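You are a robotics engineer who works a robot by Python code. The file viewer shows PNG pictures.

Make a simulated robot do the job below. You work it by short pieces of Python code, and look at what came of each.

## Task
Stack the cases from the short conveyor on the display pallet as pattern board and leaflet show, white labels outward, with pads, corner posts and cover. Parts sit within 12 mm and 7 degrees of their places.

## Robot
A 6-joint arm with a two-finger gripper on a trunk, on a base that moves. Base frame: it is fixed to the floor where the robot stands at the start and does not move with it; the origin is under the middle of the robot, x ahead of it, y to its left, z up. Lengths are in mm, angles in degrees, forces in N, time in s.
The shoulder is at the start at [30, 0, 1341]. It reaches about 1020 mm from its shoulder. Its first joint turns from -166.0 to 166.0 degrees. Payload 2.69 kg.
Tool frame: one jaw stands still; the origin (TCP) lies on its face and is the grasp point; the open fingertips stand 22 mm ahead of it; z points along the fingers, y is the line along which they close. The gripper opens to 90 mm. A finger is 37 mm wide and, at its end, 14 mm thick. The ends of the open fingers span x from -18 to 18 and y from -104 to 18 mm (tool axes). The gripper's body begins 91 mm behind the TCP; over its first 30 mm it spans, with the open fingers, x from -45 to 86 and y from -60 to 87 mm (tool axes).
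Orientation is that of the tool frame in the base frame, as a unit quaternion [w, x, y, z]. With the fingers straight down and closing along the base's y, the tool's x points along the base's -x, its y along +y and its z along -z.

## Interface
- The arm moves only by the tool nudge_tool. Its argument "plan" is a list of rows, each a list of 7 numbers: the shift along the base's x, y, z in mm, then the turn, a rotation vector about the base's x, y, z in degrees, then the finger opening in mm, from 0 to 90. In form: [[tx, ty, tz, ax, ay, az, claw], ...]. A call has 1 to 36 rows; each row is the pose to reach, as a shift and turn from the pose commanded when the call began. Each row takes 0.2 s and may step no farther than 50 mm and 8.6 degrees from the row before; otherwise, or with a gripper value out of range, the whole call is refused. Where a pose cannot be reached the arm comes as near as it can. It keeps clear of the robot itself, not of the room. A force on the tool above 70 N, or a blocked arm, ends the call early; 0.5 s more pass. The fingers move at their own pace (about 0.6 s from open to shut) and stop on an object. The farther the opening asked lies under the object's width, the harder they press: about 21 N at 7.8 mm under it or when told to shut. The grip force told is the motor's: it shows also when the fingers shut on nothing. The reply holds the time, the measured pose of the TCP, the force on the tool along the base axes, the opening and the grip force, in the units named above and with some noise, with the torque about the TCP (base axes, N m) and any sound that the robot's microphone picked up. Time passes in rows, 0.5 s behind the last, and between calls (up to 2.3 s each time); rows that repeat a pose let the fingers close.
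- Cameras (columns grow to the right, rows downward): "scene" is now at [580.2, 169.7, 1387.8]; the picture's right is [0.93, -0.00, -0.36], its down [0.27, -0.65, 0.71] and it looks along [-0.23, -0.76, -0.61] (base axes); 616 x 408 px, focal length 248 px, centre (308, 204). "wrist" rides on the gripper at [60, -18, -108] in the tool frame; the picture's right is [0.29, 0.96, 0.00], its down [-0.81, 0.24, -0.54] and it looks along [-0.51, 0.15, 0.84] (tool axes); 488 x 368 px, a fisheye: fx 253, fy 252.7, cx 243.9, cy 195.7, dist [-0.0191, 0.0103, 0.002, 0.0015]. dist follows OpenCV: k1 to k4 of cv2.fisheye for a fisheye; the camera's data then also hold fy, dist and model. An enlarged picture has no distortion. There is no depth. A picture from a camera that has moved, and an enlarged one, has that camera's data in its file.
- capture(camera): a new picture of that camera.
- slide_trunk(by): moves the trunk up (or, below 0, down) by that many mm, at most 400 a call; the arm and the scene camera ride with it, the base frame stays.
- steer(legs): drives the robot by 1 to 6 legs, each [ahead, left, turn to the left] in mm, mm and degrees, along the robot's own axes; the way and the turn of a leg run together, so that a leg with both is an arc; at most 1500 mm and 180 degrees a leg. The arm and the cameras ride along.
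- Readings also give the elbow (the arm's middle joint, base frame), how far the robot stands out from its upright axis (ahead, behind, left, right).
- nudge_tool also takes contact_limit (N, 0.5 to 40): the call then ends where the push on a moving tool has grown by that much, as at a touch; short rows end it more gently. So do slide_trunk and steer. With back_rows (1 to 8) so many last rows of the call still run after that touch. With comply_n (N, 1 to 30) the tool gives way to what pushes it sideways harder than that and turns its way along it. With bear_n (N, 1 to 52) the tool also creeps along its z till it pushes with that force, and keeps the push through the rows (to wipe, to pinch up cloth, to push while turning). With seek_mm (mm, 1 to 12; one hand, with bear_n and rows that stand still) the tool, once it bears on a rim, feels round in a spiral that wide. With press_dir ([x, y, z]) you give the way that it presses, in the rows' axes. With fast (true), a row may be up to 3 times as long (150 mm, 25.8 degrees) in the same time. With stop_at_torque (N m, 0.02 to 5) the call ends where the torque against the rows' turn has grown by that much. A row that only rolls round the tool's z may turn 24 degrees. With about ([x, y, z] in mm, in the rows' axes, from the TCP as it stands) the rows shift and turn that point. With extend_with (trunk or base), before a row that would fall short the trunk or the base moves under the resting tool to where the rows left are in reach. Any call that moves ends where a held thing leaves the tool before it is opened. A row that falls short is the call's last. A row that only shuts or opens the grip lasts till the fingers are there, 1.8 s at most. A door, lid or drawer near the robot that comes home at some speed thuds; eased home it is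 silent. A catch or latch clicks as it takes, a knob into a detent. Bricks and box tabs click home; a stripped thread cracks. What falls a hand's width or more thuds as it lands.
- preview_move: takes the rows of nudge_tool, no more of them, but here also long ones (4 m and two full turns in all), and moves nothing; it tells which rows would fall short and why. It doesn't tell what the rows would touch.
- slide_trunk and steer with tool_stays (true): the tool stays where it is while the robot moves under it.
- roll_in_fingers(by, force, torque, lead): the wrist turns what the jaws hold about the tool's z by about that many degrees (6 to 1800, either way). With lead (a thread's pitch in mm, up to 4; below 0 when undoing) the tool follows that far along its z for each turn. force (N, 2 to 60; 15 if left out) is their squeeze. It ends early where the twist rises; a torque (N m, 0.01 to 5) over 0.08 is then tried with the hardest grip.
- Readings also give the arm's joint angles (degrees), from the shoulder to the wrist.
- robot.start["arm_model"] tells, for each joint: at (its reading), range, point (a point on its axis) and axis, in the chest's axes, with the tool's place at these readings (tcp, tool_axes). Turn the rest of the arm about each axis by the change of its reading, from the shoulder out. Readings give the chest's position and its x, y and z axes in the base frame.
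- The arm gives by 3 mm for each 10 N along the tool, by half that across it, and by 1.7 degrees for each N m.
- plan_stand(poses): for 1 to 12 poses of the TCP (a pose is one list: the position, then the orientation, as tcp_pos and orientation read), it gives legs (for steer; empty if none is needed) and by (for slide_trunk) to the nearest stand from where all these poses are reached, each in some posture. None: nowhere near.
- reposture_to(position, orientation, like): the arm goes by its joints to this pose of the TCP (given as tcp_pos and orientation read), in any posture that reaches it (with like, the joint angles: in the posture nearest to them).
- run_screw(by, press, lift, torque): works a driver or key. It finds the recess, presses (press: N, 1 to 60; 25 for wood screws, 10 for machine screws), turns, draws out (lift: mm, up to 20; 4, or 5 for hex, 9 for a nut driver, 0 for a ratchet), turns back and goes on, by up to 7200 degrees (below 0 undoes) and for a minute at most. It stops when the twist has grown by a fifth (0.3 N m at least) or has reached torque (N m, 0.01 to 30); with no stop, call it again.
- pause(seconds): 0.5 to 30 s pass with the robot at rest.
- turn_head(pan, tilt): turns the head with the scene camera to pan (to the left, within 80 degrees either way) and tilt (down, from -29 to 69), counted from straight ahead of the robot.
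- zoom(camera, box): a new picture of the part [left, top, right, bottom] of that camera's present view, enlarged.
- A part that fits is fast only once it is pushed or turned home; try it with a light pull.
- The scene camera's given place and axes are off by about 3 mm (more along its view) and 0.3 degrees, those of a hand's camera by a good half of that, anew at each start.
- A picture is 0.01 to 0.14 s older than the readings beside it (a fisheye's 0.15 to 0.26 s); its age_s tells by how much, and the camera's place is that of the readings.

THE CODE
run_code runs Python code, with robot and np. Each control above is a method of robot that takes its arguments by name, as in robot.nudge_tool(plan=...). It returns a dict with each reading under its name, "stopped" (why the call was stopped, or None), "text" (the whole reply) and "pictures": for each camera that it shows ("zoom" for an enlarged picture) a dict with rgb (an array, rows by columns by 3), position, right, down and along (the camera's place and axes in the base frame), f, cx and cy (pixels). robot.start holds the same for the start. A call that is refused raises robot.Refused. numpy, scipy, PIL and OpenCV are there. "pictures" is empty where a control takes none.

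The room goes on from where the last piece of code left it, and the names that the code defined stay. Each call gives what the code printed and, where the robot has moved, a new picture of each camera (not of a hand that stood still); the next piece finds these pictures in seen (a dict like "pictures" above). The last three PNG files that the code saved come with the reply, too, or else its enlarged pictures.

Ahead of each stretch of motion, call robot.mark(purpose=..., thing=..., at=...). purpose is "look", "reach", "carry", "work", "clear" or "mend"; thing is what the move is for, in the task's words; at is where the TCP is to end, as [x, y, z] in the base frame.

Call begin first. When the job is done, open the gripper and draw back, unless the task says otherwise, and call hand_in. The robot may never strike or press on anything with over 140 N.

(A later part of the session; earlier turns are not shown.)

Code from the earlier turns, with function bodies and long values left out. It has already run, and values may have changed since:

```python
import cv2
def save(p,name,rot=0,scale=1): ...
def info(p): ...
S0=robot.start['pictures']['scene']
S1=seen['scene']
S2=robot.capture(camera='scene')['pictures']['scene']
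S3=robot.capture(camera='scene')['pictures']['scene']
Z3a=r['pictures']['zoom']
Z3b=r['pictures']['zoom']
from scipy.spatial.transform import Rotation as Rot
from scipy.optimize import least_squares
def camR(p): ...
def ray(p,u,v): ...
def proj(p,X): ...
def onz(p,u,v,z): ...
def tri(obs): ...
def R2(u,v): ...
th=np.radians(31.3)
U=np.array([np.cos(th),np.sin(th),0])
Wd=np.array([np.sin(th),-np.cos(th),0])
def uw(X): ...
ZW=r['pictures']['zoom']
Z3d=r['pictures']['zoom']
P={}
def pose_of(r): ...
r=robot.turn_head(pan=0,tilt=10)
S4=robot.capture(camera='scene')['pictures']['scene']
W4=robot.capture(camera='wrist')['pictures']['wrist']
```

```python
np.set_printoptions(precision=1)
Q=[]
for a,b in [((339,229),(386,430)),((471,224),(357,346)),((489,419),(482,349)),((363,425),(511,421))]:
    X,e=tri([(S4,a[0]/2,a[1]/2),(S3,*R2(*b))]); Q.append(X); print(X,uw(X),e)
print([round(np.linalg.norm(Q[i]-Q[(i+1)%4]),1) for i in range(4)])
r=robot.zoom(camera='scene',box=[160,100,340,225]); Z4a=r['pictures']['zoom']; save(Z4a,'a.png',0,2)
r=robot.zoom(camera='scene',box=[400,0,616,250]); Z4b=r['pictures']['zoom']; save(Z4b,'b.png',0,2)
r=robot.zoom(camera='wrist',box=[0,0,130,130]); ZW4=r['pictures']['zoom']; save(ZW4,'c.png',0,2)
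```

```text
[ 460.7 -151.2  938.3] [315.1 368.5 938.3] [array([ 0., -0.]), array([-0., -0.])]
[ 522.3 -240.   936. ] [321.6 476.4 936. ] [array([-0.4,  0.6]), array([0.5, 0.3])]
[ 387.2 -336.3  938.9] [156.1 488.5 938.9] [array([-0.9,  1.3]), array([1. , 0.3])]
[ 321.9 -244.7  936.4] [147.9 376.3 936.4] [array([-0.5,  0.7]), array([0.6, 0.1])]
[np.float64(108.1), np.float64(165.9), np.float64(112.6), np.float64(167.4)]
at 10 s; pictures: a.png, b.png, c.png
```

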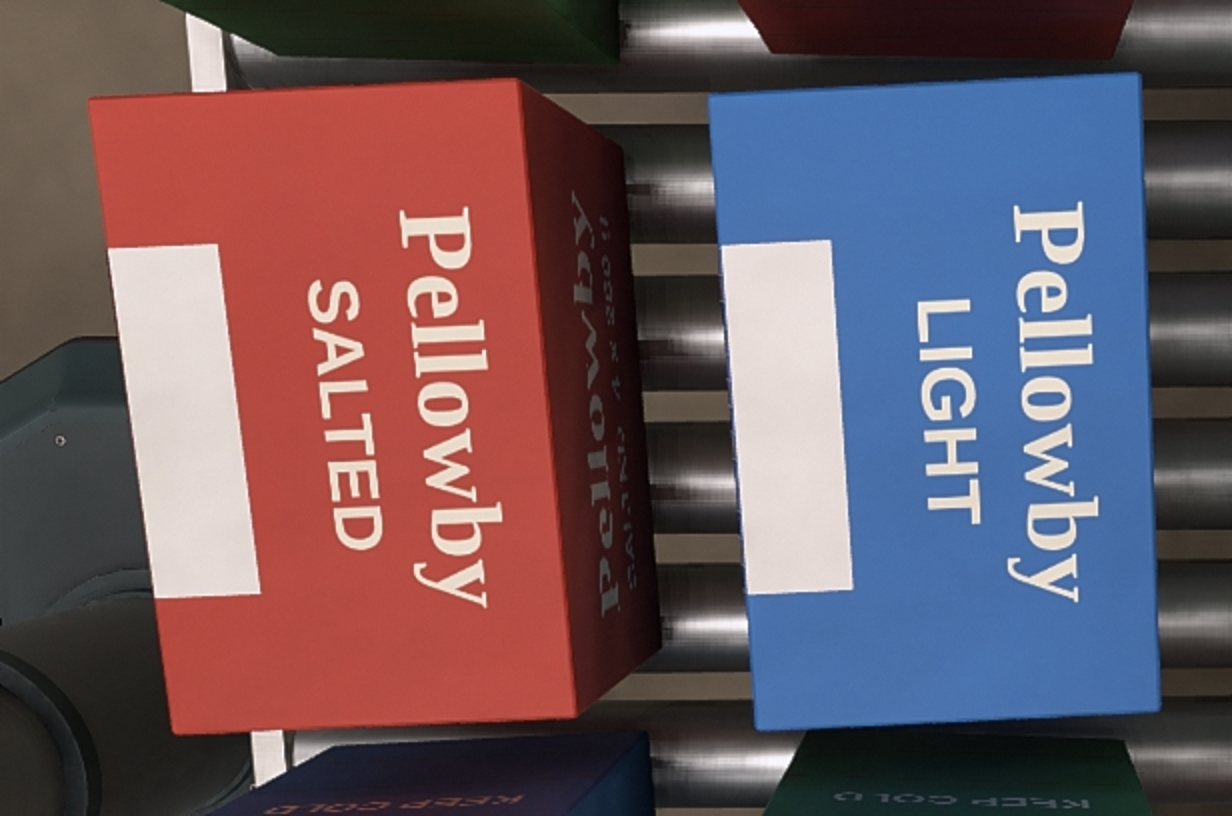

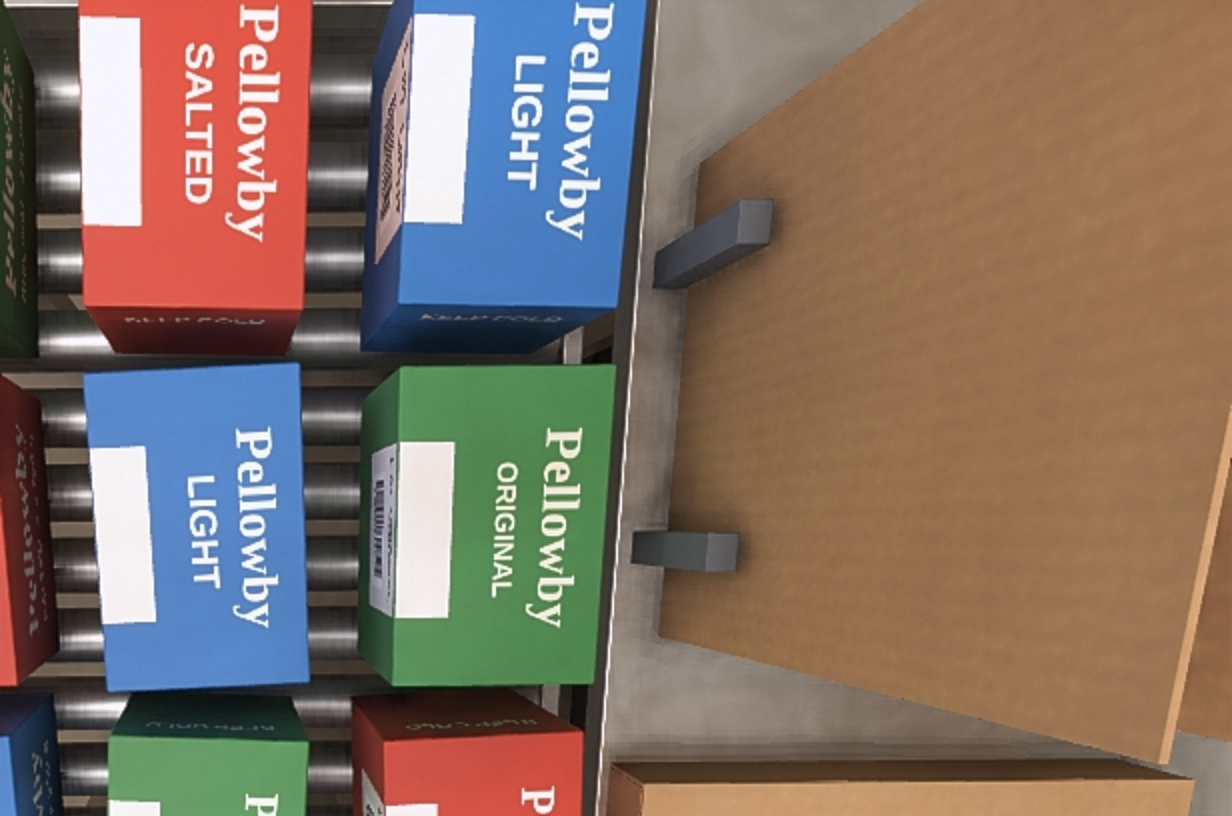

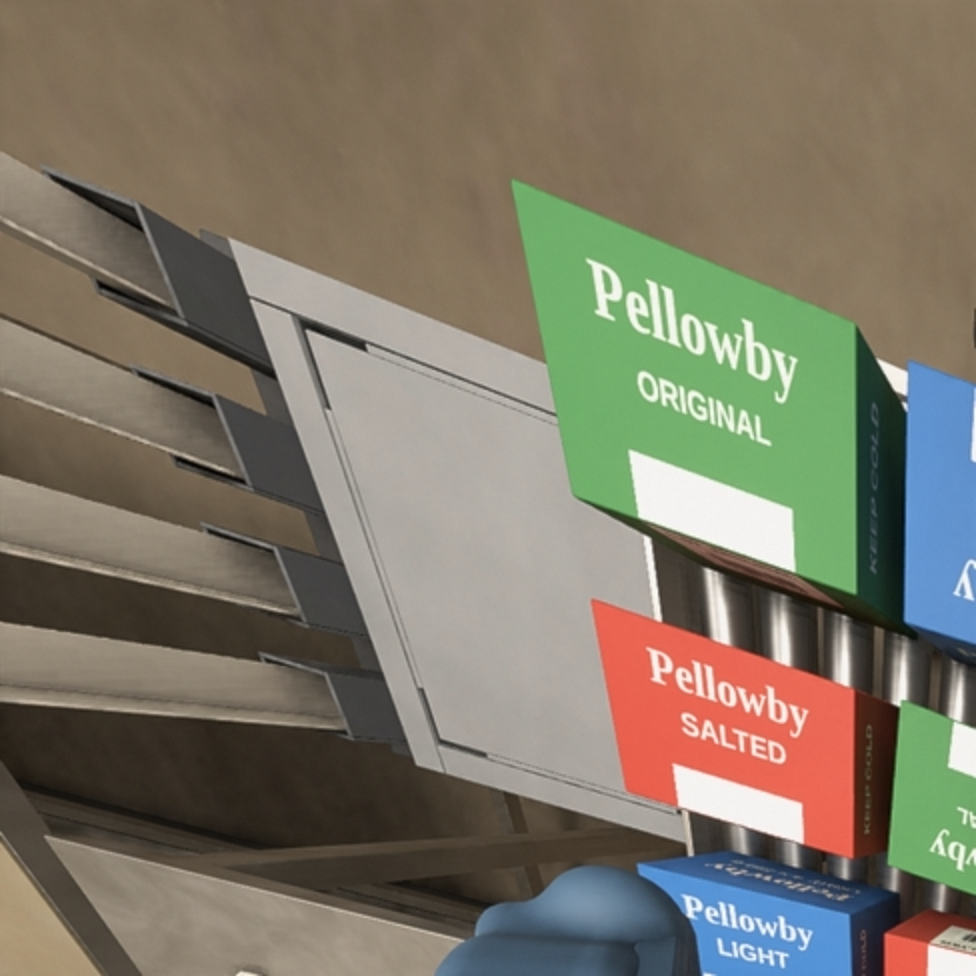

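```python
def below(p,u,v,X):
    o,d=ray(p,u,v); t=((X[:2]-o[:2])@d[:2])/(d[:2]@d[:2]); Y=o+t*d; return Y, np.linalg.norm(Y[:2]-X[:2])
Q=[]
for a,b in [((89,98),(582,523)),((518,78),(270,63)),((577,716),None),((173,735),(686,436))]:
    pass
for a,b in [((89,98),(686,436)),((518,78),(559,518))]:
    print(tri([(Z4a,a[0]/2,a[1]/2),(ZW,b[0]/2,b[1]/2)]))
for z in (937,):
    Q=[onz(Z4a,u/2,v/2,z) for u,v in [(89,98),(518,78),(577,716),(173,735)]]
    print([round(np.linalg.norm(Q[i]-Q[(i+1)%4]),1) for i in range(4)])
    print(below(Z4a,624/2,152/2,Q[1]),below(Z4a,663/2,645/2,Q[2]))
    Q=[onz(Z3d,u/2,v/2,z) for u,v in [(163,410),(877,375),(912,750),(233,693)]]
    print([round(np.linalg.norm(Q[i]-Q[(i+1)%4]),1) for i in range(4)])
    print(below(Z3d,930/2,189/2,Q[1]),below(Z3d,284/2,260/2,Q[0]))
r=robot.zoom(camera='scene',box=[215,100,285,220]); save(r['pictures']['zoom'],'a.png',90,2)
r=robot.zoom(camera='scene',box=[400,220,616,408]); Z4c=r['pictures']['zoom']; save(Z4c,'b.png',0,2)
r=robot.zoom(camera='wrist',box=[40,130,260,330]); ZW4b=r['pictures']['zoom']; save(ZW4b,'c.png',180,2)
```

```text
(array([ 459.9, -154.4,  944.2]), [array([-0.8,  1.1]), array([0.1, 0.9])])
(array([ 521.7, -240.5,  939.5]), [array([-1.6,  2.4]), array([0.2, 1.5])])
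[np.float64(109.5), np.float64(165.2), np.float64(110.4), np.float64(165.7)]
(array([ 521.7, -239.7,  815.9]), np.float64(1.421069615234622)) (array([ 389.2, -334.7,  818.9]), np.float64(1.1907544372522005))
[np.float64(163.4), np.float64(108.8), np.float64(164.1), np.float64(108.9)]
(array([623.6, -46.3, 823.1]), np.float64(0.13116741014321828)) (array([ 483.9, -131.8,  822. ]), np.float64(0.6422549256906577))
at 10 s; pictures: a.png, b.png, c.png
```

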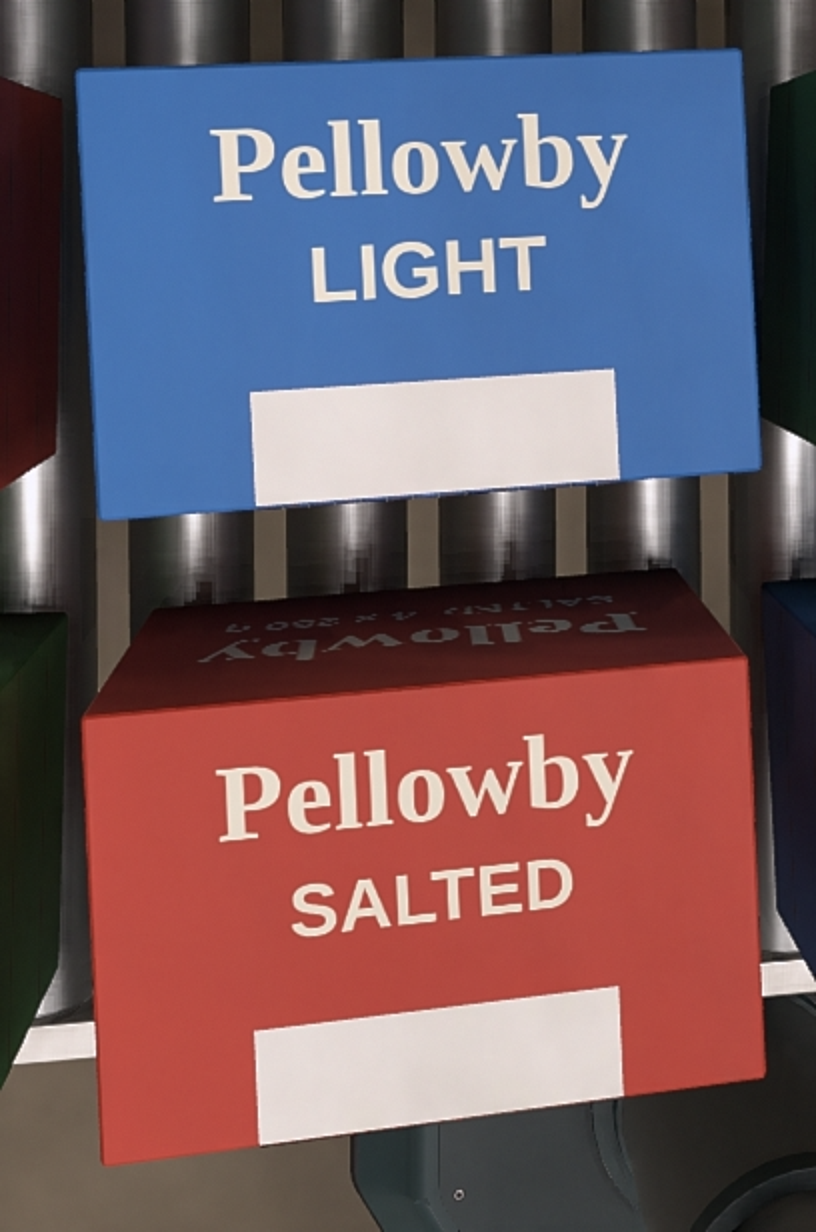

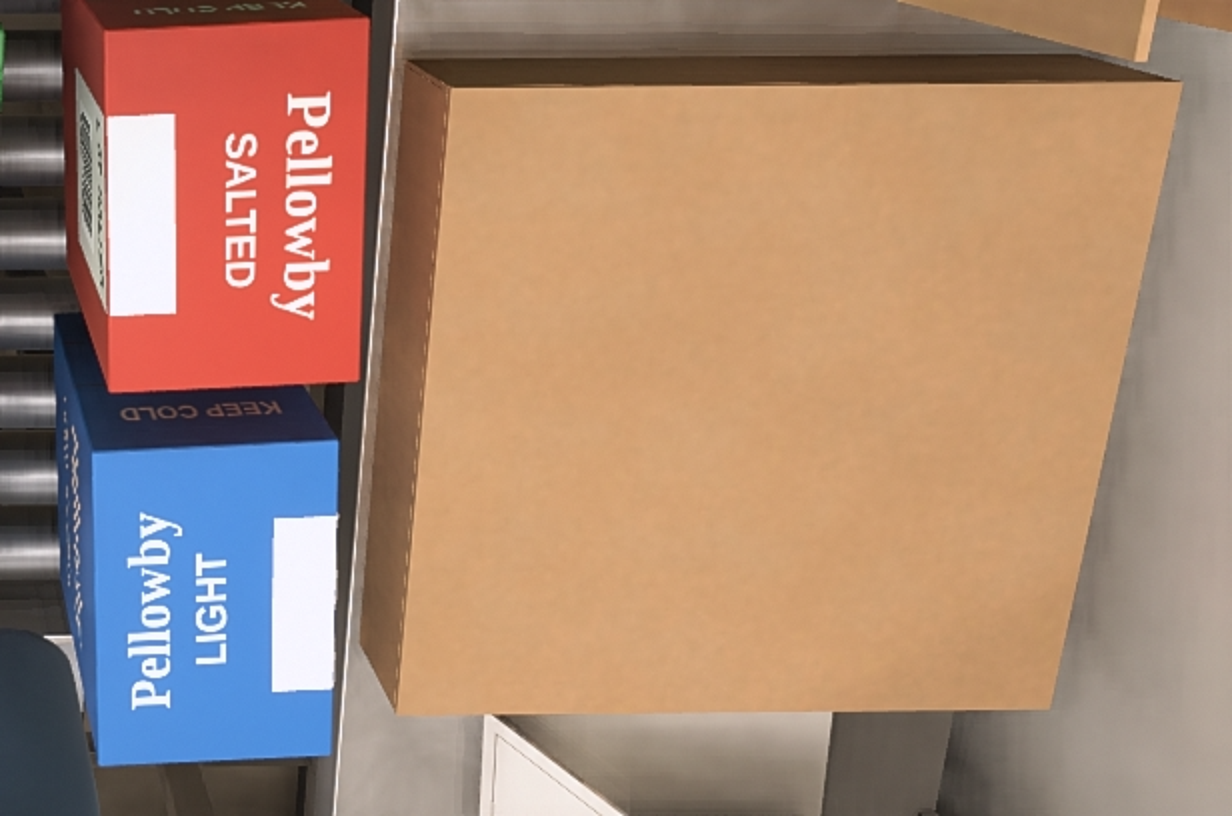

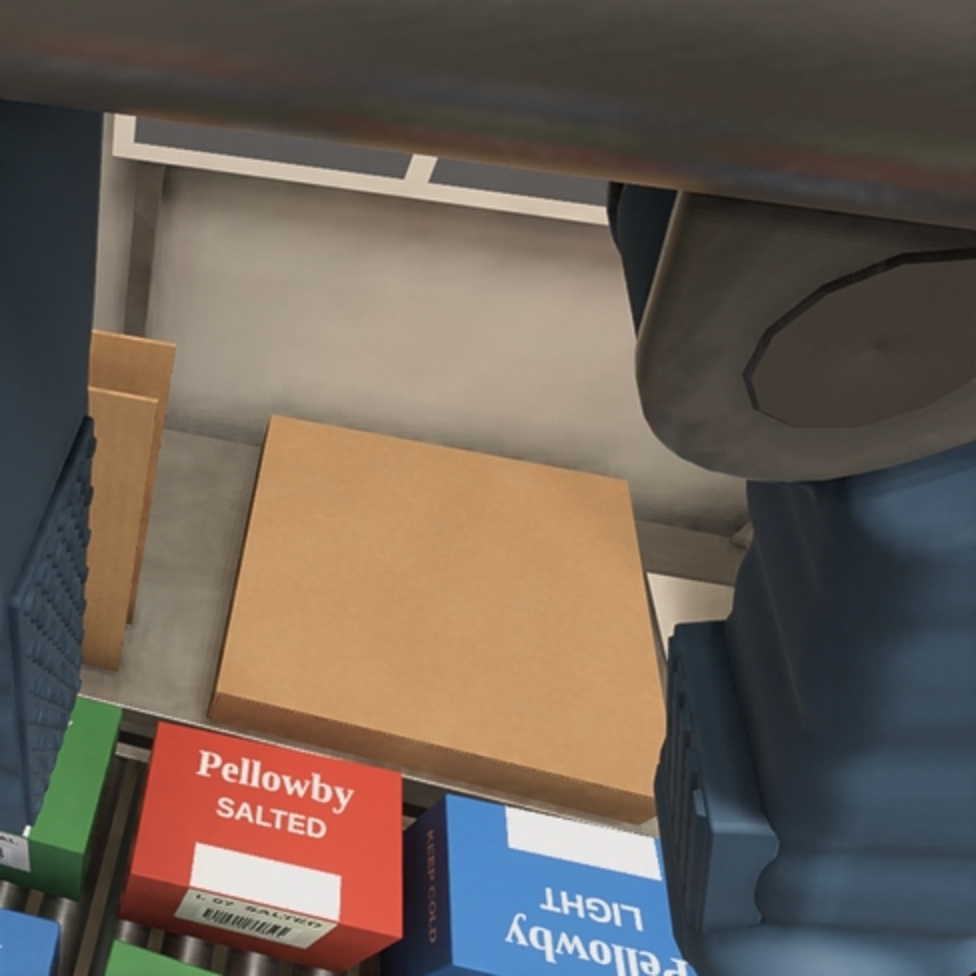

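```python
tp,tR=pose_of(r) if 'tcp_pos' in r else (None,None)
tp=np.array([440.4,-439.8,1297.3]); tR=Rot.from_quat([0.478,0.878,0.001,0.0])
def draw(p,pts,name,scale=2,rot=0,lines=None):
    im=cv2.resize(p['rgb'],None,fx=scale,fy=scale,interpolation=cv2.INTER_CUBIC).copy()
    for q in proj(p,pts): cv2.circle(im,(int(round((q[0]+.5)*scale-.5)),int(round((q[1]+.5)*scale-.5))),3,(255,0,255),1,cv2.LINE_AA)
    save(im,name,rot)
pts=[tp+tR.apply([x,y,z]) for x in(-18,18) for y in (18,0,-90,-104) for z in (22,)]+[tp,tp+tR.apply([0,-90,0])]
draw(W4,pts,'a.png')
r=robot.zoom(camera='wrist',box=[230,0,360,130]); ZW4c=r['pictures']['zoom']; save(ZW4c,'b.png',0,2)
r=robot.zoom(camera='wrist',box=[0,80,300,368]); save(r['pictures']['zoom'],'c.png',0,2)
```

```text
at 10 s; pictures: a.png, b.png, c.png
```

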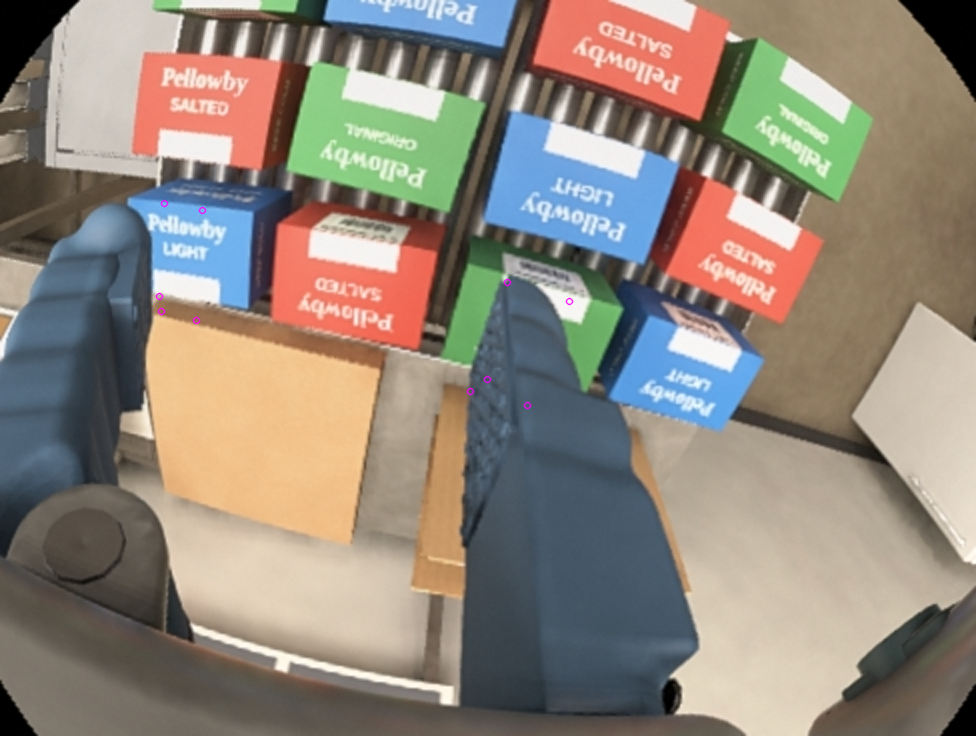

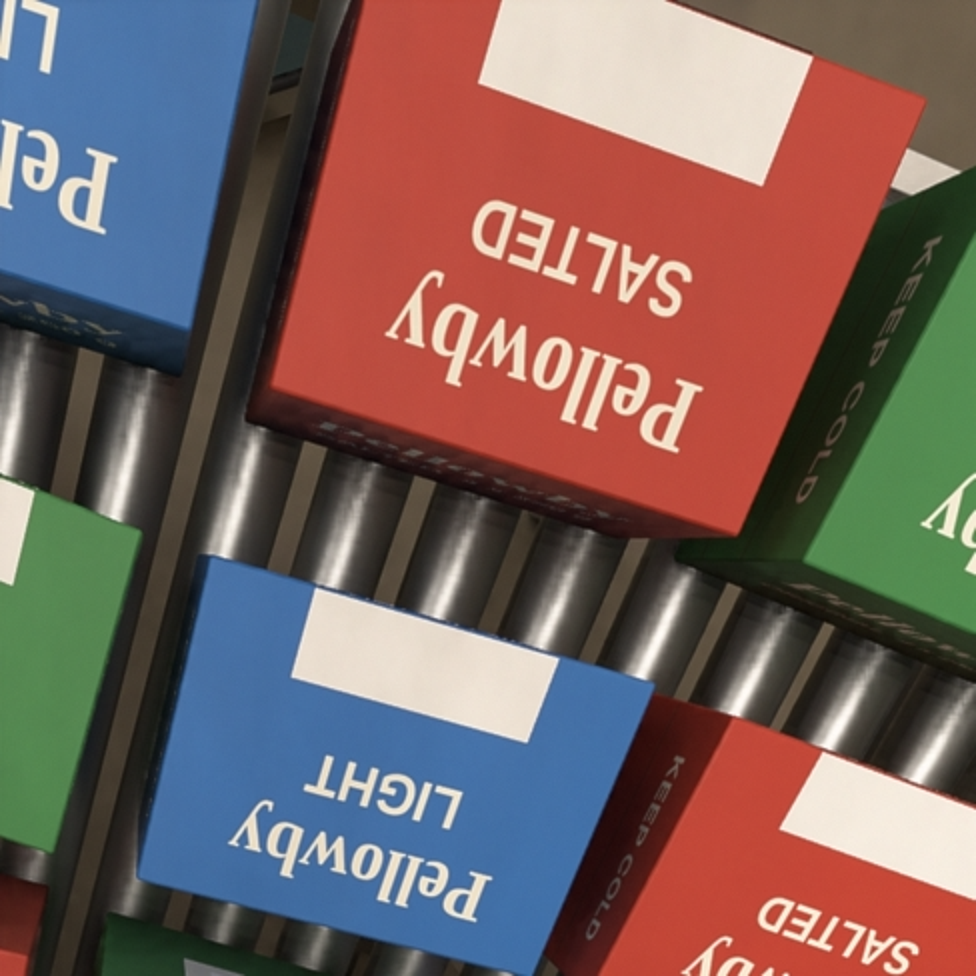

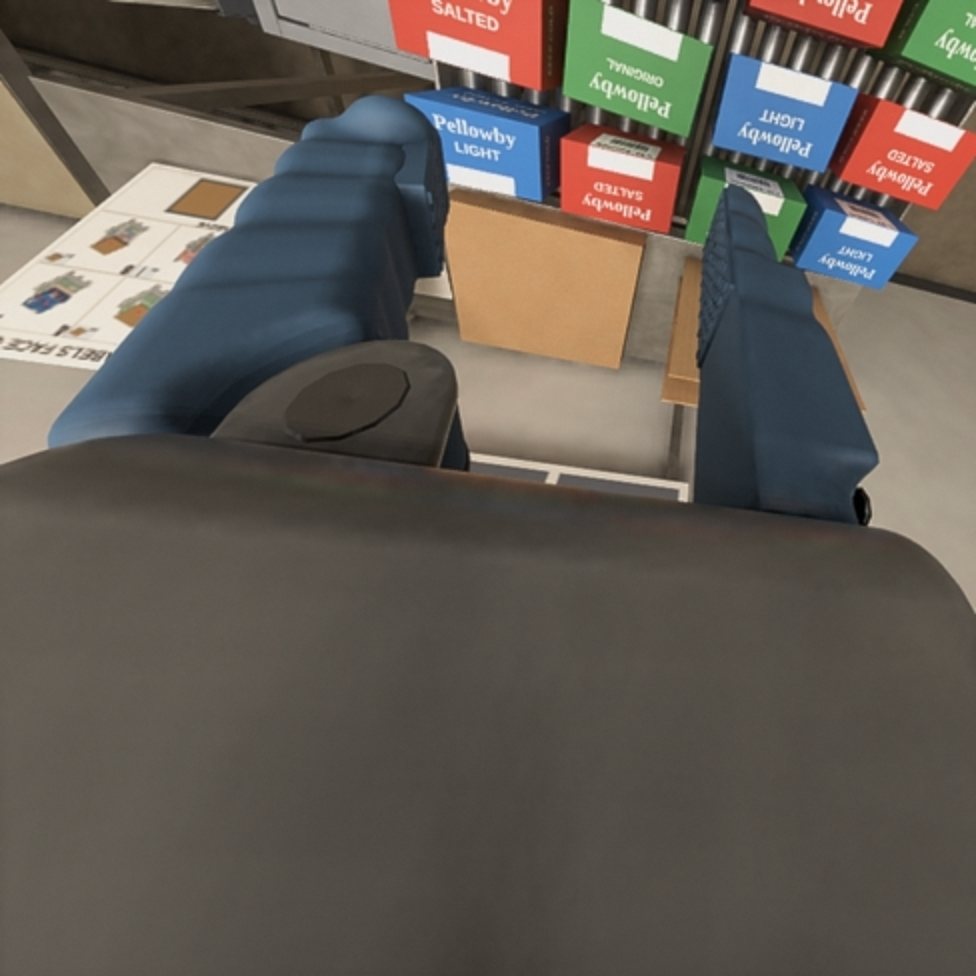

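```python
def crop(p,box,name,scale=6,grid=10):
    l,t,rr,b=box
    im=cv2.resize(p['rgb'][t:b,l:rr],None,fx=scale,fy=scale,interpolation=cv2.INTER_CUBIC)
    im=(255*(im/255.)**0.6).astype(np.uint8).copy()
    if grid:
        for x in range((l//grid+1)*grid,rr,grid):
            X=int((x-l+.5)*scale); cv2.line(im,(X,0),(X,8),(255,255,0),1); 
            if x%(2*grid)==0: cv2.putText(im,str(x),(X-12,22),cv2.FONT_HERSHEY_SIMPLEX,0.4,(255,255,0),1)
        for y in range((t//grid+1)*grid,b,grid):
            Y=int((y-t+.5)*scale); cv2.line(im,(0,Y),(8,Y),(255,255,0),1)
            if y%(2*grid)==0: cv2.putText(im,str(y),(10,Y+4),cv2.FONT_HERSHEY_SIMPLEX,0.4,(255,255,0),1)
    save(im,name)
crop(S1,(60,280,240,408),'a.png'); crop(S3,(460,320,616,408),'b.png'); crop(S0,(350,220,460,408),'c.png',5)
```

```text
at 10 s; pictures: a.png, b.png, c.png
```

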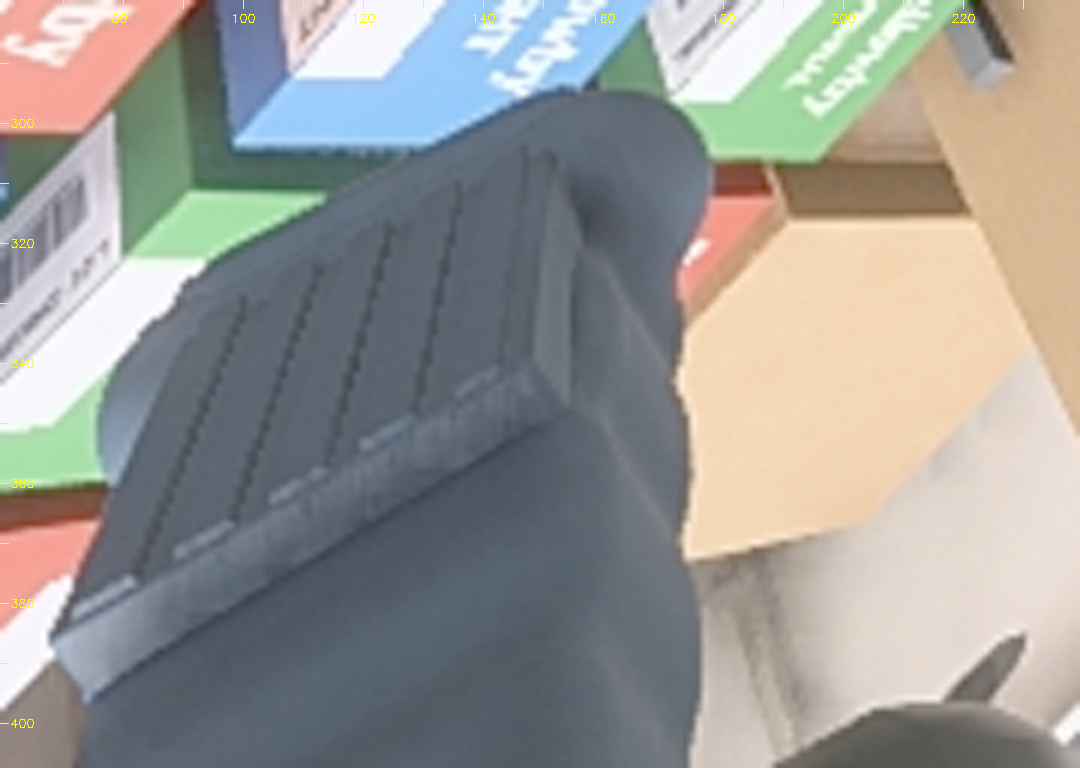

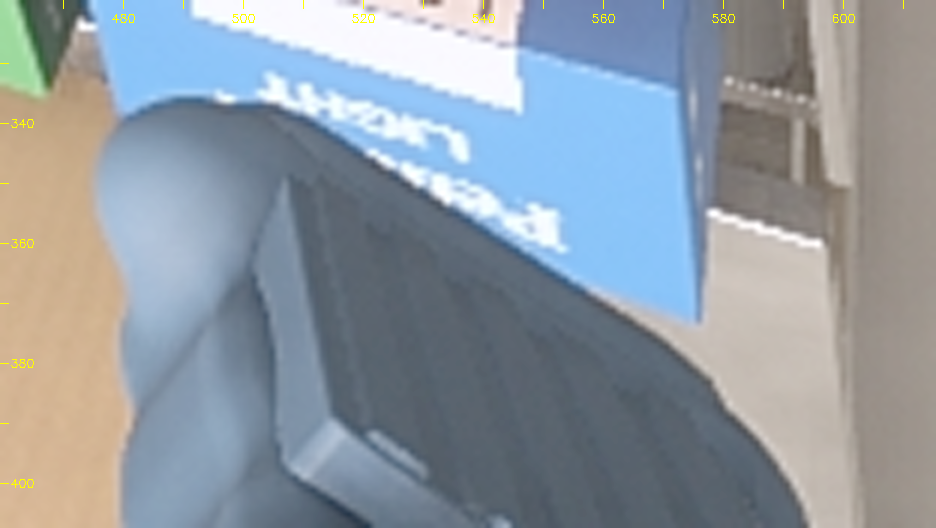

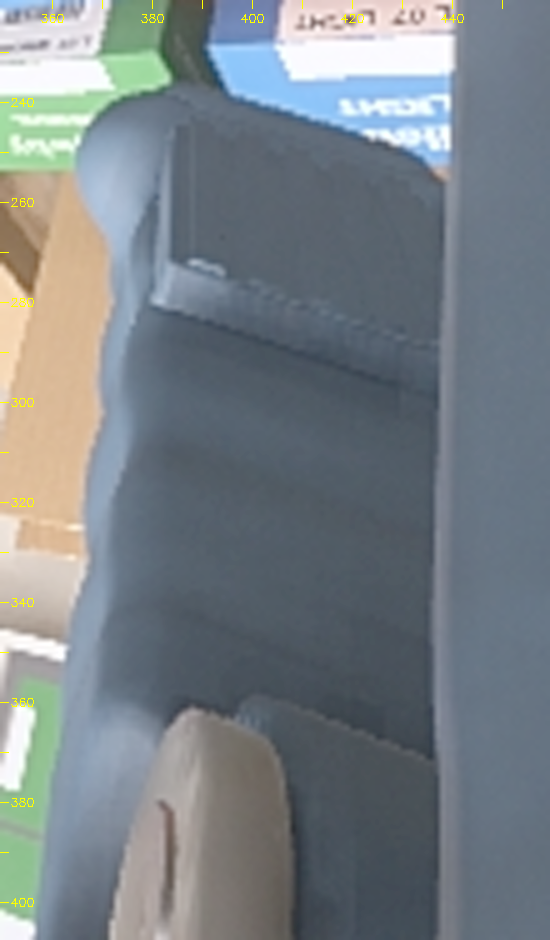

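```python
tp0=np.array([608.0,130.9,1297.6]); tR0=Rot.from_quat([0,1,0,0])
for obs in ([(S3,507.5,349),(S0,384.5,244),(S1,91,335)],[(S3,515,389),(S0,383.5,272),(S1,68,386)]):
    X,e=tri(obs); print(tR0.inv().apply(X-tp0),e)
# wrist-only scale check
for a,b in [((686,436),(925,98)),((559,518),(740,535))]:
    X,e=tri([(ZW,a[0]/2,a[1]/2),(ZW4c,b[0]/2,b[1]/2)]); print(X,e)
```

```text
[ 13.9 -80.4  -6.5] [array([-0.3, -0.8]), array([0.4, 0.5]), array([-0.1,  0.2])]
[ 13.9 -64.2 -32.6] [array([-0.6,  0.8]), array([0.1, 0.4]), array([-0.6, -1.4])]
[ 455.6 -158.2  936.6] [array([ 0.4, -2.3]), array([0.3, 5. ])]
[ 519.3 -244.1  934.2] [array([ 0.1, -0.6]), array([0.2, 1.1])]
at 10 s; pictures: none, as the robot has not moved
```

```python
print('pallet corner',[uw(x) if i==0 else x for i,x in enumerate(tri([(ZW4,228/2,238/2),(Z3a,*R2(778,478))]))])
print('cover',[uw(x) if i==0 else x for i,x in enumerate(tri([(Z4c,451/2,88/2),(Z3b,*R2(400,545))]))])
print('cover',[uw(x) if i==0 else x for i,x in enumerate(tri([(Z4c,398/2,714/2),(Z3b,*R2(780,680))]))])
print('cover',[uw(x) if i==0 else x for i,x in enumerate(tri([(Z4c,1052/2,709/2),(Z3b,*R2(634,377))]))])
print('pad',[uw(x) if i==0 else x for i,x in enumerate(tri([(Z4b,1163/2,762/2),(Z3b,*R2(441,80))]))])
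r=robot.zoom(camera='wrist',box=[0,0,70,110]); save(r['pictures']['zoom'],'a.png',0,2)
r=robot.zoom(camera='scene',box=[330,100,400,220]); save(r['pictures']['zoom'],'b.png',90,2)
```

```text
pallet corner [array([-632.6,  421.9,  701.7]), [array([6.2, 5.8]), array([-2.6, -0.4])]]
cover [array([104.7, 842.3, 921.6]), [array([-2. ,  2.2]), array([1.9, 1.6])]]
cover [array([-215. ,  858.2,  917.4]), [array([-0.6,  1.8]), array([1.1, 0.3])]]
cover [array([-192.4, 1160.9,  927.9]), [array([-2.1,  2.5]), array([1.7, 1.3])]]
pad [array([ 185.2,  876.1, 1137. ]), [array([-4. ,  1.9]), array([1.3, 2.5])]]
at 10 s; pictures: a.png, b.png
```

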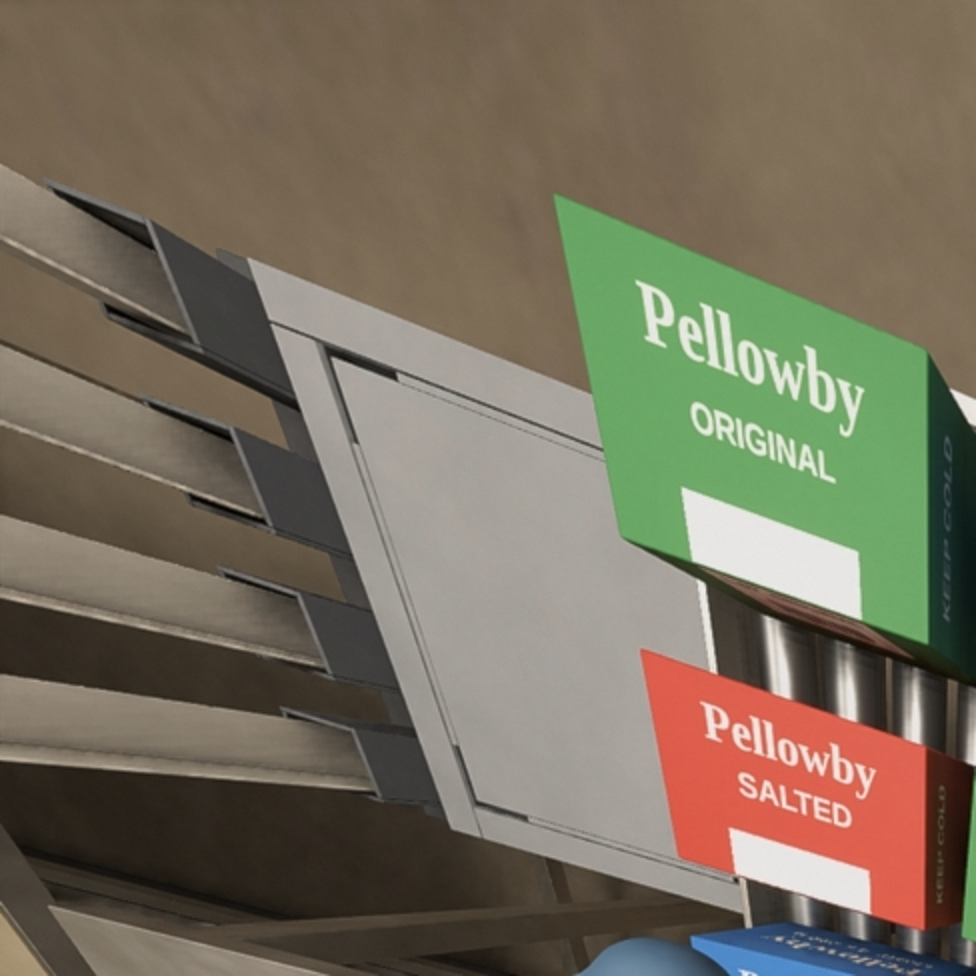

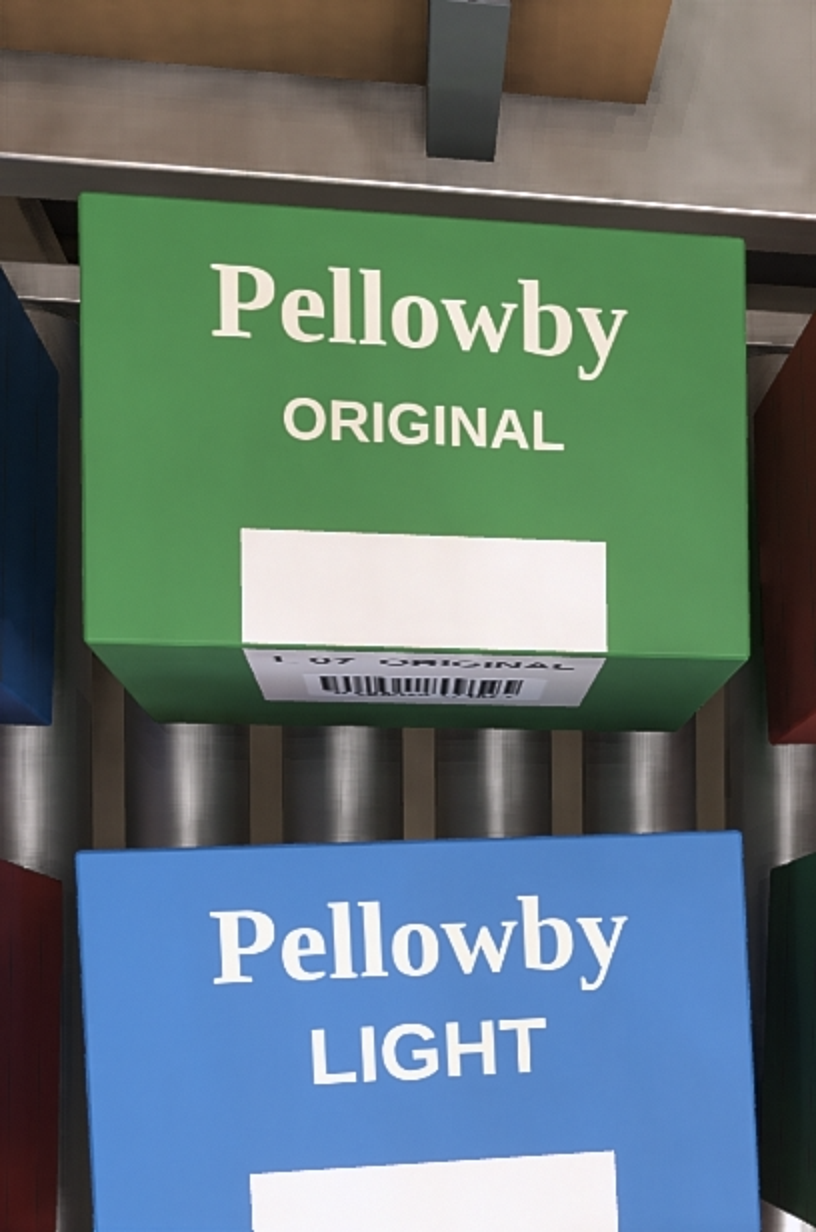

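```python
R0=Rot.from_euler('z',-56.9,degrees=True)
def B(p): return R0.apply(np.array(p,float))      # room -> base
def Rm(p): return R0.inv().apply(np.array(p,float))  # base -> room
def rect(p,px,z,s=2):
    Q=np.array([Rm(onz(p,u/s,v/s,z)) for u,v in px]); return Q
G1=rect(Z3d,[(163,410),(877,375),(912,750),(233,693)],937); print(G1)
print(rect(S4,[(333,189),(467,192)],937))
for n,px in dict(R1=[(339,229),(471,224),(489,419),(363,425)],B1=[(360,455),(484,451),(499,620),(383,623)],G2=[(383,649),(492,646),(505,792),(398,794)],
   B2=[(527,228),(662,222),(667,417),(541,423)],G3=[(542,449),(666,452),(658,620),(543,619)],G4=[(723,223),(853,223),(842,418),(718,419)],R3=[(714,452),(834,448),(830,615),(712,618)],B3=[(706,646),(820,642),(821,789),(709,792)]).items():
    Q=rect(S4,px,937); d=(Q[0]-Q[3]+Q[1]-Q[2]); print(n,Q.mean(0),round(np.degrees(np.arctan2(-d[0],d[1])),1))
def Rtool(yaw,tilt,flip=False):
    # tool leaning: points along room direction yaw, tilt from straight down; fixed jaw on top/forward
    t=np.radians(tilt); z=np.array([np.sin(t),0,-np.cos(t)]); y=np.array([np.cos(t),0,np.sin(t)])
    if flip: y=-y
    M=np.c_[np.cross(y,z),y,z]
    return R0*Rot.from_euler('z',yaw,degrees=True)*Rot.from_matrix(M)
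class St: pass
st=St(); st.p=np.array([440.4,-439.8,1297.3]); st.R=Rot.from_quat([0.478,0.878,0.001,0.0]); st.o=90.; st.r=None
from scipy.spatial.transform import Slerp
from scipy.interpolate import CubicSpline, PchipInterpolator
def path(wps,v=40,w=7.5,ease=True,nmin=1):
    # wps: list of (base position, Rotation, opening); smooth path through them
    Ps=[st.p]+[np.array(x[0],float) for x in wps]; Rs=[st.R]+[x[1] for x in wps]; Os=[st.o]+[x[2] for x in wps]
    d=[max(np.linalg.norm(Ps[i+1]-Ps[i])/v,np.degrees((Rs[i+1]*Rs[i].inv()).magnitude())/w,1e-3) for i in range(len(wps))]
    s=np.r_[0,np.cumsum(d)]; fp=PchipInterpolator(s,np.array(Ps)); fr=Slerp(s,Rot.concatenate(Rs))
    n=max(nmin,int(np.ceil(s[-1]))+(2 if ease and s[-1]>2 else 0))
    while True:
        if ease and n>3:
            wt=np.minimum(1,np.minimum(np.arange(n)+.6,n-np.arange(n)-.4)/2.2)
        else: wt=np.ones(n)
        ss=np.clip(np.cumsum(wt)/wt.sum()*s[-1],0,s[-1])
        P_=fp(ss); R_=fr(ss); O_=np.interp(ss,s,Os)
        dp=np.linalg.norm(np.diff(np.vstack([st.p,P_]),axis=0),axis=1).max()
        Rall=Rot.concatenate([st.R,R_]); dr=np.degrees((Rall[1:]*Rall[:-1].inv()).magnitude()).max()
        if dp<=min(49.5,v*1.25) and dr<=min(8.5,w*1.15): break
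        n+=1
    return [(P_[i],R_[i],float(O_[i])) for i in range(n)]
def rows_of(poses):
    return [[*map(float,p-st.p),*map(float,(R*st.R.inv()).as_rotvec(degrees=True)),float(np.clip(o,0,90))] for p,R,o in poses]
def rep(r):
    p,R=pose_of(r); f=Rm(r['force']); tq=Rm(r['ft_torque'])
    print('t',r['time'],'tcp(room)',Rm(p),'F',f,'T',np.round(tq*1000),'open',r['opening'],'grip',r['grip_force'],'J',r['joint angles'],'stopped:',r['stopped'])
    for l in r['text'].split('\n'):
        if not any(l.startswith(k) for k in ('time','tcp_pos','orientation','force:','ft_torque','opening','grip_force','joint angles','elbow','trunk travel','robot x','stands out','chest','head pan')): print('   |',l)
def run(poses,**kw):
    r=None
    for i in range(0,len(poses),36):
        ch=poses[i:i+36]; r=robot.nudge_tool(plan=rows_of(ch),**kw); st.r=r
        if r['stopped']:
            st.p,st.R=pose_of(r); st.o=ch[-1][2]; break
        st.p,st.R,st.o=np.array(ch[-1][0]),ch[-1][1],ch[-1][2]
    rep(r); return r
def prev(poses):
    r=robot.preview_move(plan=rows_of(poses[:36])); print(r['text']); return r
Rg=Rtool(-1.5,57)
ps=path([(B([330,415,1040]),Rg,90)]); print(len(ps)); prev(ps)
```

```text
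[[375.2 333.9 937. ]
 [379.3 497.2 937. ]
 [488.1 494.1 937. ]
 [484.  330.1 937. ]]
[[375.7 334.8 937. ]
 [485.4 332.2 937. ]]
R1 [435.4 222.7 937. ] 2.0
B1 [435.9  28.4 937. ] 2.2
G2 [ 435.7 -165.4  937. ] 1.2
B2 [592.9 223.9 937. ] 2.4
G3 [594.   30.4 937. ] -1.5
G4 [750.8 225.  937. ] 0.9
R3 [751.3  32.1 937. ] 2.1
B3 [ 753.2 -162.   937. ] 3.6
16
would fall short: row 8, 9, 10, 11, 12, 13, 14, 15, 16 (row 8: the arm can't take that pose from this posture; short by 30.0 mm and 7.0 degrees; another posture of the arm reaches the last pose; with extend_with the robot looks for a place from which the rows are in reach)
at 10 s; pictures: scene, wrist
```

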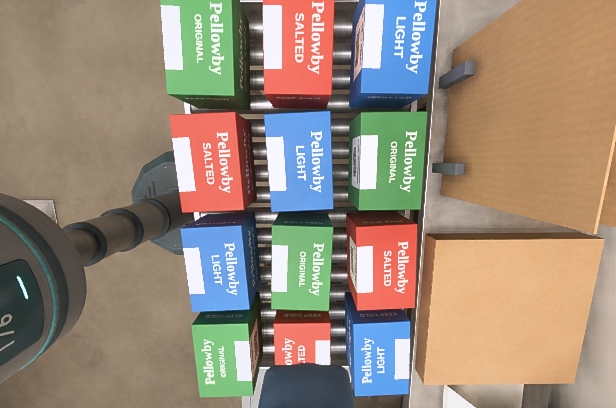

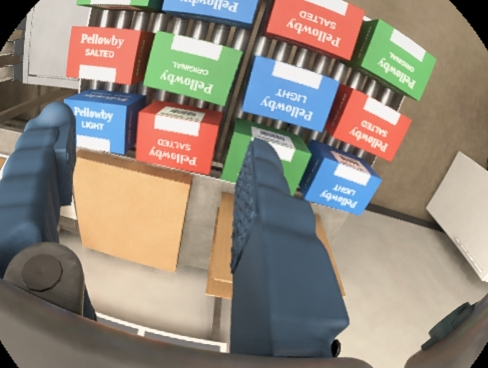

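```python
AM=robot.start['arm_model']; q0=np.array(AM['at']); QR=np.array(AM['range']); AP=np.array(AM['point']); AX=np.array(AM['axis'])
T0=np.array(AM['tcp']); RT0=np.array(AM['tool_axes']).T
def fk_chest(q,alljoints=False):
    R=np.eye(3); t=np.zeros(3); pts=[]
    for i in range(7):
        pts.append(R@AP[i]+t)
        if i==2: continue
        Ri=Rot.from_rotvec(AX[i]/np.linalg.norm(AX[i])*np.radians(q[i]-q0[i])).as_matrix()
        t=R@(AP[i]-Ri@AP[i])+t; R=R@Ri
    return (R@T0+t, R@RT0, np.array(pts)) if alljoints else (R@T0+t,R@RT0)
def chest_of(r): return np.array(r['chest position'],float), np.array(r['chest axes'],float)
rr=robot.capture(camera='wrist'); print(rr.keys())
CH=(np.array([1.6,-3.6,1339.7]),np.array([[0.5439,-0.8392,-0.0033],[0.8392,0.5439,-0.0002],[0.002,-0.0027,1.0]]))
def fk(q,ch=None):
    c,A=ch or CH; p,R=fk_chest(q); return c+A.T@p, A.T@R
qn=np.array([-12.8,29.9,0.0,87.1,0.1,62.9,12.8]); print(fk(qn),st.p,st.R.as_matrix())
idx=[0,1,3,4,5,6]
def ik(p,R,q,ch=None):
    Rm_=R.as_matrix()
    def f(x):
        qq=np.zeros(7); qq[idx]=x; a,b=fk(qq,ch)
        U_,_,V_=np.linalg.svd(b@Rm_.T)
        return np.r_[a-p,Rot.from_matrix(U_@V_).as_rotvec()*300]
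    s=least_squares(f,np.array(q)[idx],method='lm'); qq=np.zeros(7); qq[idx]=s.x; return qq,np.linalg.norm(s.fun)
def track(poses,q,ch=None,show=True):
    out=[]
    for p,R,o in poses:
        q,e=ik(p,R,q,ch); m=np.minimum(q-QR[:,0],QR[:,1]-q)[idx].min(); out.append((q,e,m))
        if show: print(Rm(p),q,round(e,1),'margin',round(m))
    return out
track(ps,qn);
```

```text
dict_keys(['stopped', 'text', 'taken', 'pictures'])
(array([ 436.6, -435.9, 1299.6]), array([[-0.5,  0.8,  0. ],
       [ 0.8,  0.5,  0. ],
       [-0. ,  0. , -1. ]])) [ 440.4 -439.8 1297.3] [[-0.5  0.8  0. ]
 [ 0.8  0.5  0. ]
 [ 0.   0.  -1. ]]
[ 603.5  134.3 1292.3] [-13.2  29.9   0.   88.2   0.8  60.8  14.5] 0.0 margin 54
[ 589.   149.2 1278.9] [-14.4  27.8   0.   94.2   2.6  54.1  18.9] 0.0 margin 53
[ 569.1  169.6 1260.5] [-16.3  25.3   0.  101.8   4.9  44.6  25. ] 0.0 margin 45
[ 549.2  190.1 1242.2] [-18.7  23.4   0.  109.    6.8  34.9  31.5] 0.0 margin 38
[ 529.2  210.5 1223.8] [-21.7  22.2   0.  115.6   7.9  24.8  39. ] 0.0 margin 31
[ 509.3  231.  1205.4] [-25.3  21.9   0.  121.5   6.2  14.6  49.7] 0.0 margin 26
[ 489.4  251.4 1187. ] [-29.6  22.5   0.  126.5 -18.5   4.7  84. ] 0.0 margin 20
[ 469.5  271.9 1168.7] [-34.7  24.1   0.  130.5  50.3  -7.7  25.7] 0.0 margin 16
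[ 449.5  292.3 1150.3] [-40.5  26.9   0.  133.3  41.6 -17.7  45.8] 0.0 margin 14
[ 429.6  312.8 1131.9] [-46.8  30.7   0.  134.7  43.9 -27.2  56. ] 0.0 margin 12
[ 409.7  333.2 1113.5] [-53.5  35.2   0.  134.5  49.2 -35.6  64.1] 0.0 margin 13
[ 389.8  353.7 1095.1] [-60.   40.2   0.  132.7  56.1 -42.4  70.9] 0.0 margin 14
[ 369.8  374.1 1076.8] [-66.2  45.3   0.  129.4  64.2 -47.8  76.3] 0.0 margin 18
[ 349.9  394.6 1058.4] [-71.8  50.4   0.  124.7  72.9 -52.2  80.4] 0.0 margin 22
[ 335.4  409.4 1045. ] [-75.4  54.1   0.  120.5  79.4 -55.   82.5] 0.0 margin 27
[ 330.  415. 1040.] [-76.7  55.5   0.  118.7  81.8 -56.   83.1] 0.0 margin 28
at 10 s; pictures: none, as the robot has not moved
```

```python
TIP=np.array([0,1.,21.])
def tcp_for(tip_room,R,off=TIP): return B(tip_room)-R.apply(off)
Rg=Rtool(-1.5,57)
tipG=np.array([377.3+45,414.5,937.])
pre=tcp_for(tipG+[-35,0,45],Rg)
ps=path([(B([470,370,1170]),Rtool(25,8),85),(pre,Rg,80)]); print(len(ps))
track(ps,qn); prev(ps);
```

```text
19
[ 604.5  138.9 1294.8] [-13.8  30.6   0.   86.7   0.3  62.5  15.6] 0.0 margin 52
[ 592.9  165.4 1287.6] [-16.4  30.1   0.   88.8   0.7  60.4  23.1] 0.0 margin 55
[ 577.3  200.3 1276.7] [-20.   29.8   0.   91.1   1.2  57.5  33.5] 0.0 margin 56
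[ 562.1  233.2 1264.6] [-23.5  29.8   0.   93.2   1.4  54.5  43.9] 0.0 margin 54
[ 547.2  263.8 1251.5] [-26.8  30.1   0.   94.9   1.4  51.5  54.2] 0.0 margin 52
[ 532.4  291.6 1237.4] [-30.1  30.7   0.   96.4   1.1  48.4  64.6] 0.0 margin 51
[ 517.7  316.3 1222.5] [-33.1  31.4   0.   97.9   0.5  45.3  75.1] 0.0 margin 49
[ 503.   337.5 1206.8] [-35.9  32.3   0.   99.3  -0.5  42.2  85.6] 0.0 margin 48
[ 488.1  354.8 1190.4] [-38.5  33.2   0.  100.8  -1.8  39.   96.2] 0.0 margin 46
[ 473.   367.9 1173.4] [-40.8  34.1   0.  102.6  -3.5  35.8 106.9] 0.0 margin 44
[ 457.9  377.9 1155.6] [-44.   33.9   0.  107.5 -12.4  27.5 121.9] 0.0 margin 40
[ 443.4  387.1 1136.1] [-47.9  34.6   0.  112.2 -33.   20.2 148.2] 0.0 margin 24
[ 429.4  395.5 1115.1] [-51.9  36.6   0.  115.8 -65.3  18.5 186.8] 0.0 margin -15
[ 416.   402.8 1092.8] [-56.2  39.9   0.  118.  -90.8  23.4 219.3] 0.0 margin -47
[ 403.3  408.6 1069.3] [ -60.4   44.3    0.   119.  -102.6   31.4  238.6] 0.0 margin -67
[ 391.3  412.8 1044.7] [ -64.5   49.7    0.   118.5 -106.5   40.   250.7] 0.0 margin -79
[ 379.9  415.  1019. ] [ -68.3   55.9    0.   116.6 -106.5   48.3  259. ] 0.0 margin -87
[372.  415.2 999.9] [ -70.9   60.7    0.   114.4 -105.    53.9  263.7] 0.0 margin -92
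[369.1 415.  992.6] [ -71.8   62.5    0.   113.4 -104.2   55.9  265.2] 0.0 margin -93
would fall short: row 13, 14, 15, 16, 17, 18, 19 (row 13: joint 6 at its end (1 is at the shoulder); short by 9.0 mm and 2.0 degrees; another posture of the arm reaches the last pose; with extend_with the robot looks for a place from which the rows are in reach)
at 10 s; pictures: scene, wrist
```

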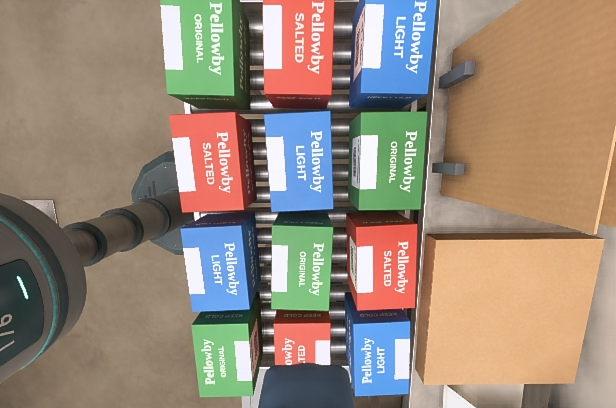

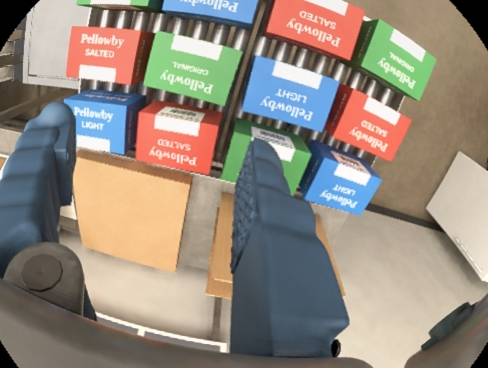

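```python
print('panel foot',Rm(onz(S2,238,270,0)),'panel corner',Rm(onz(S2,110,167,1000)),Rm(onz(S2,63,280,1000)),'machine foot',Rm(onz(S2,38,376,0)),Rm(onz(S2,148,272,0)))
def sync(r):
    global CH,qn
    st.p,st.R=pose_of(r); st.r=r; CH=chest_of(r); qn=np.array(r['joint angles'],float)
robot.mark(purpose='reach',thing='green case nearest the pallet',at=list(map(float,B([508,-169,1297]))))
r=robot.steer(legs=[[-100,-300,0]]); sync(r); rep(r); print(r['robot x, y, heading'])
S5=robot.capture(camera='scene')['pictures']['scene']; W5=robot.capture(camera='wrist')['pictures']['wrist']
save(S5,'a.png',0,2)
r=robot.zoom(camera='wrist',box=[0,0,220,200]); ZW5=r['pictures']['zoom']; save(ZW5,'b.png',0,2)
```

```text
panel foot [-946.5 -135.5    0. ] panel corner [-1039.5    70.   1000. ] [-633.3 -145.4 1000. ] machine foot [-1495.9 -2301.2     0. ] [-1570.4  -933.      0. ]
t 11.8 tcp(room) [ 508.5 -166.9 1296.6] F [-0.4  0.3  0.6] T [-62.  52.  30.] open 89.9 grip 0.1 J [-12.9, 30.0, 0.0, 87.0, 0.0, 63.0, 12.8] stopped: None
[-302.1, -78.3, -57.1]
at 12 s; pictures: scene, wrist, a.png, b.png
```

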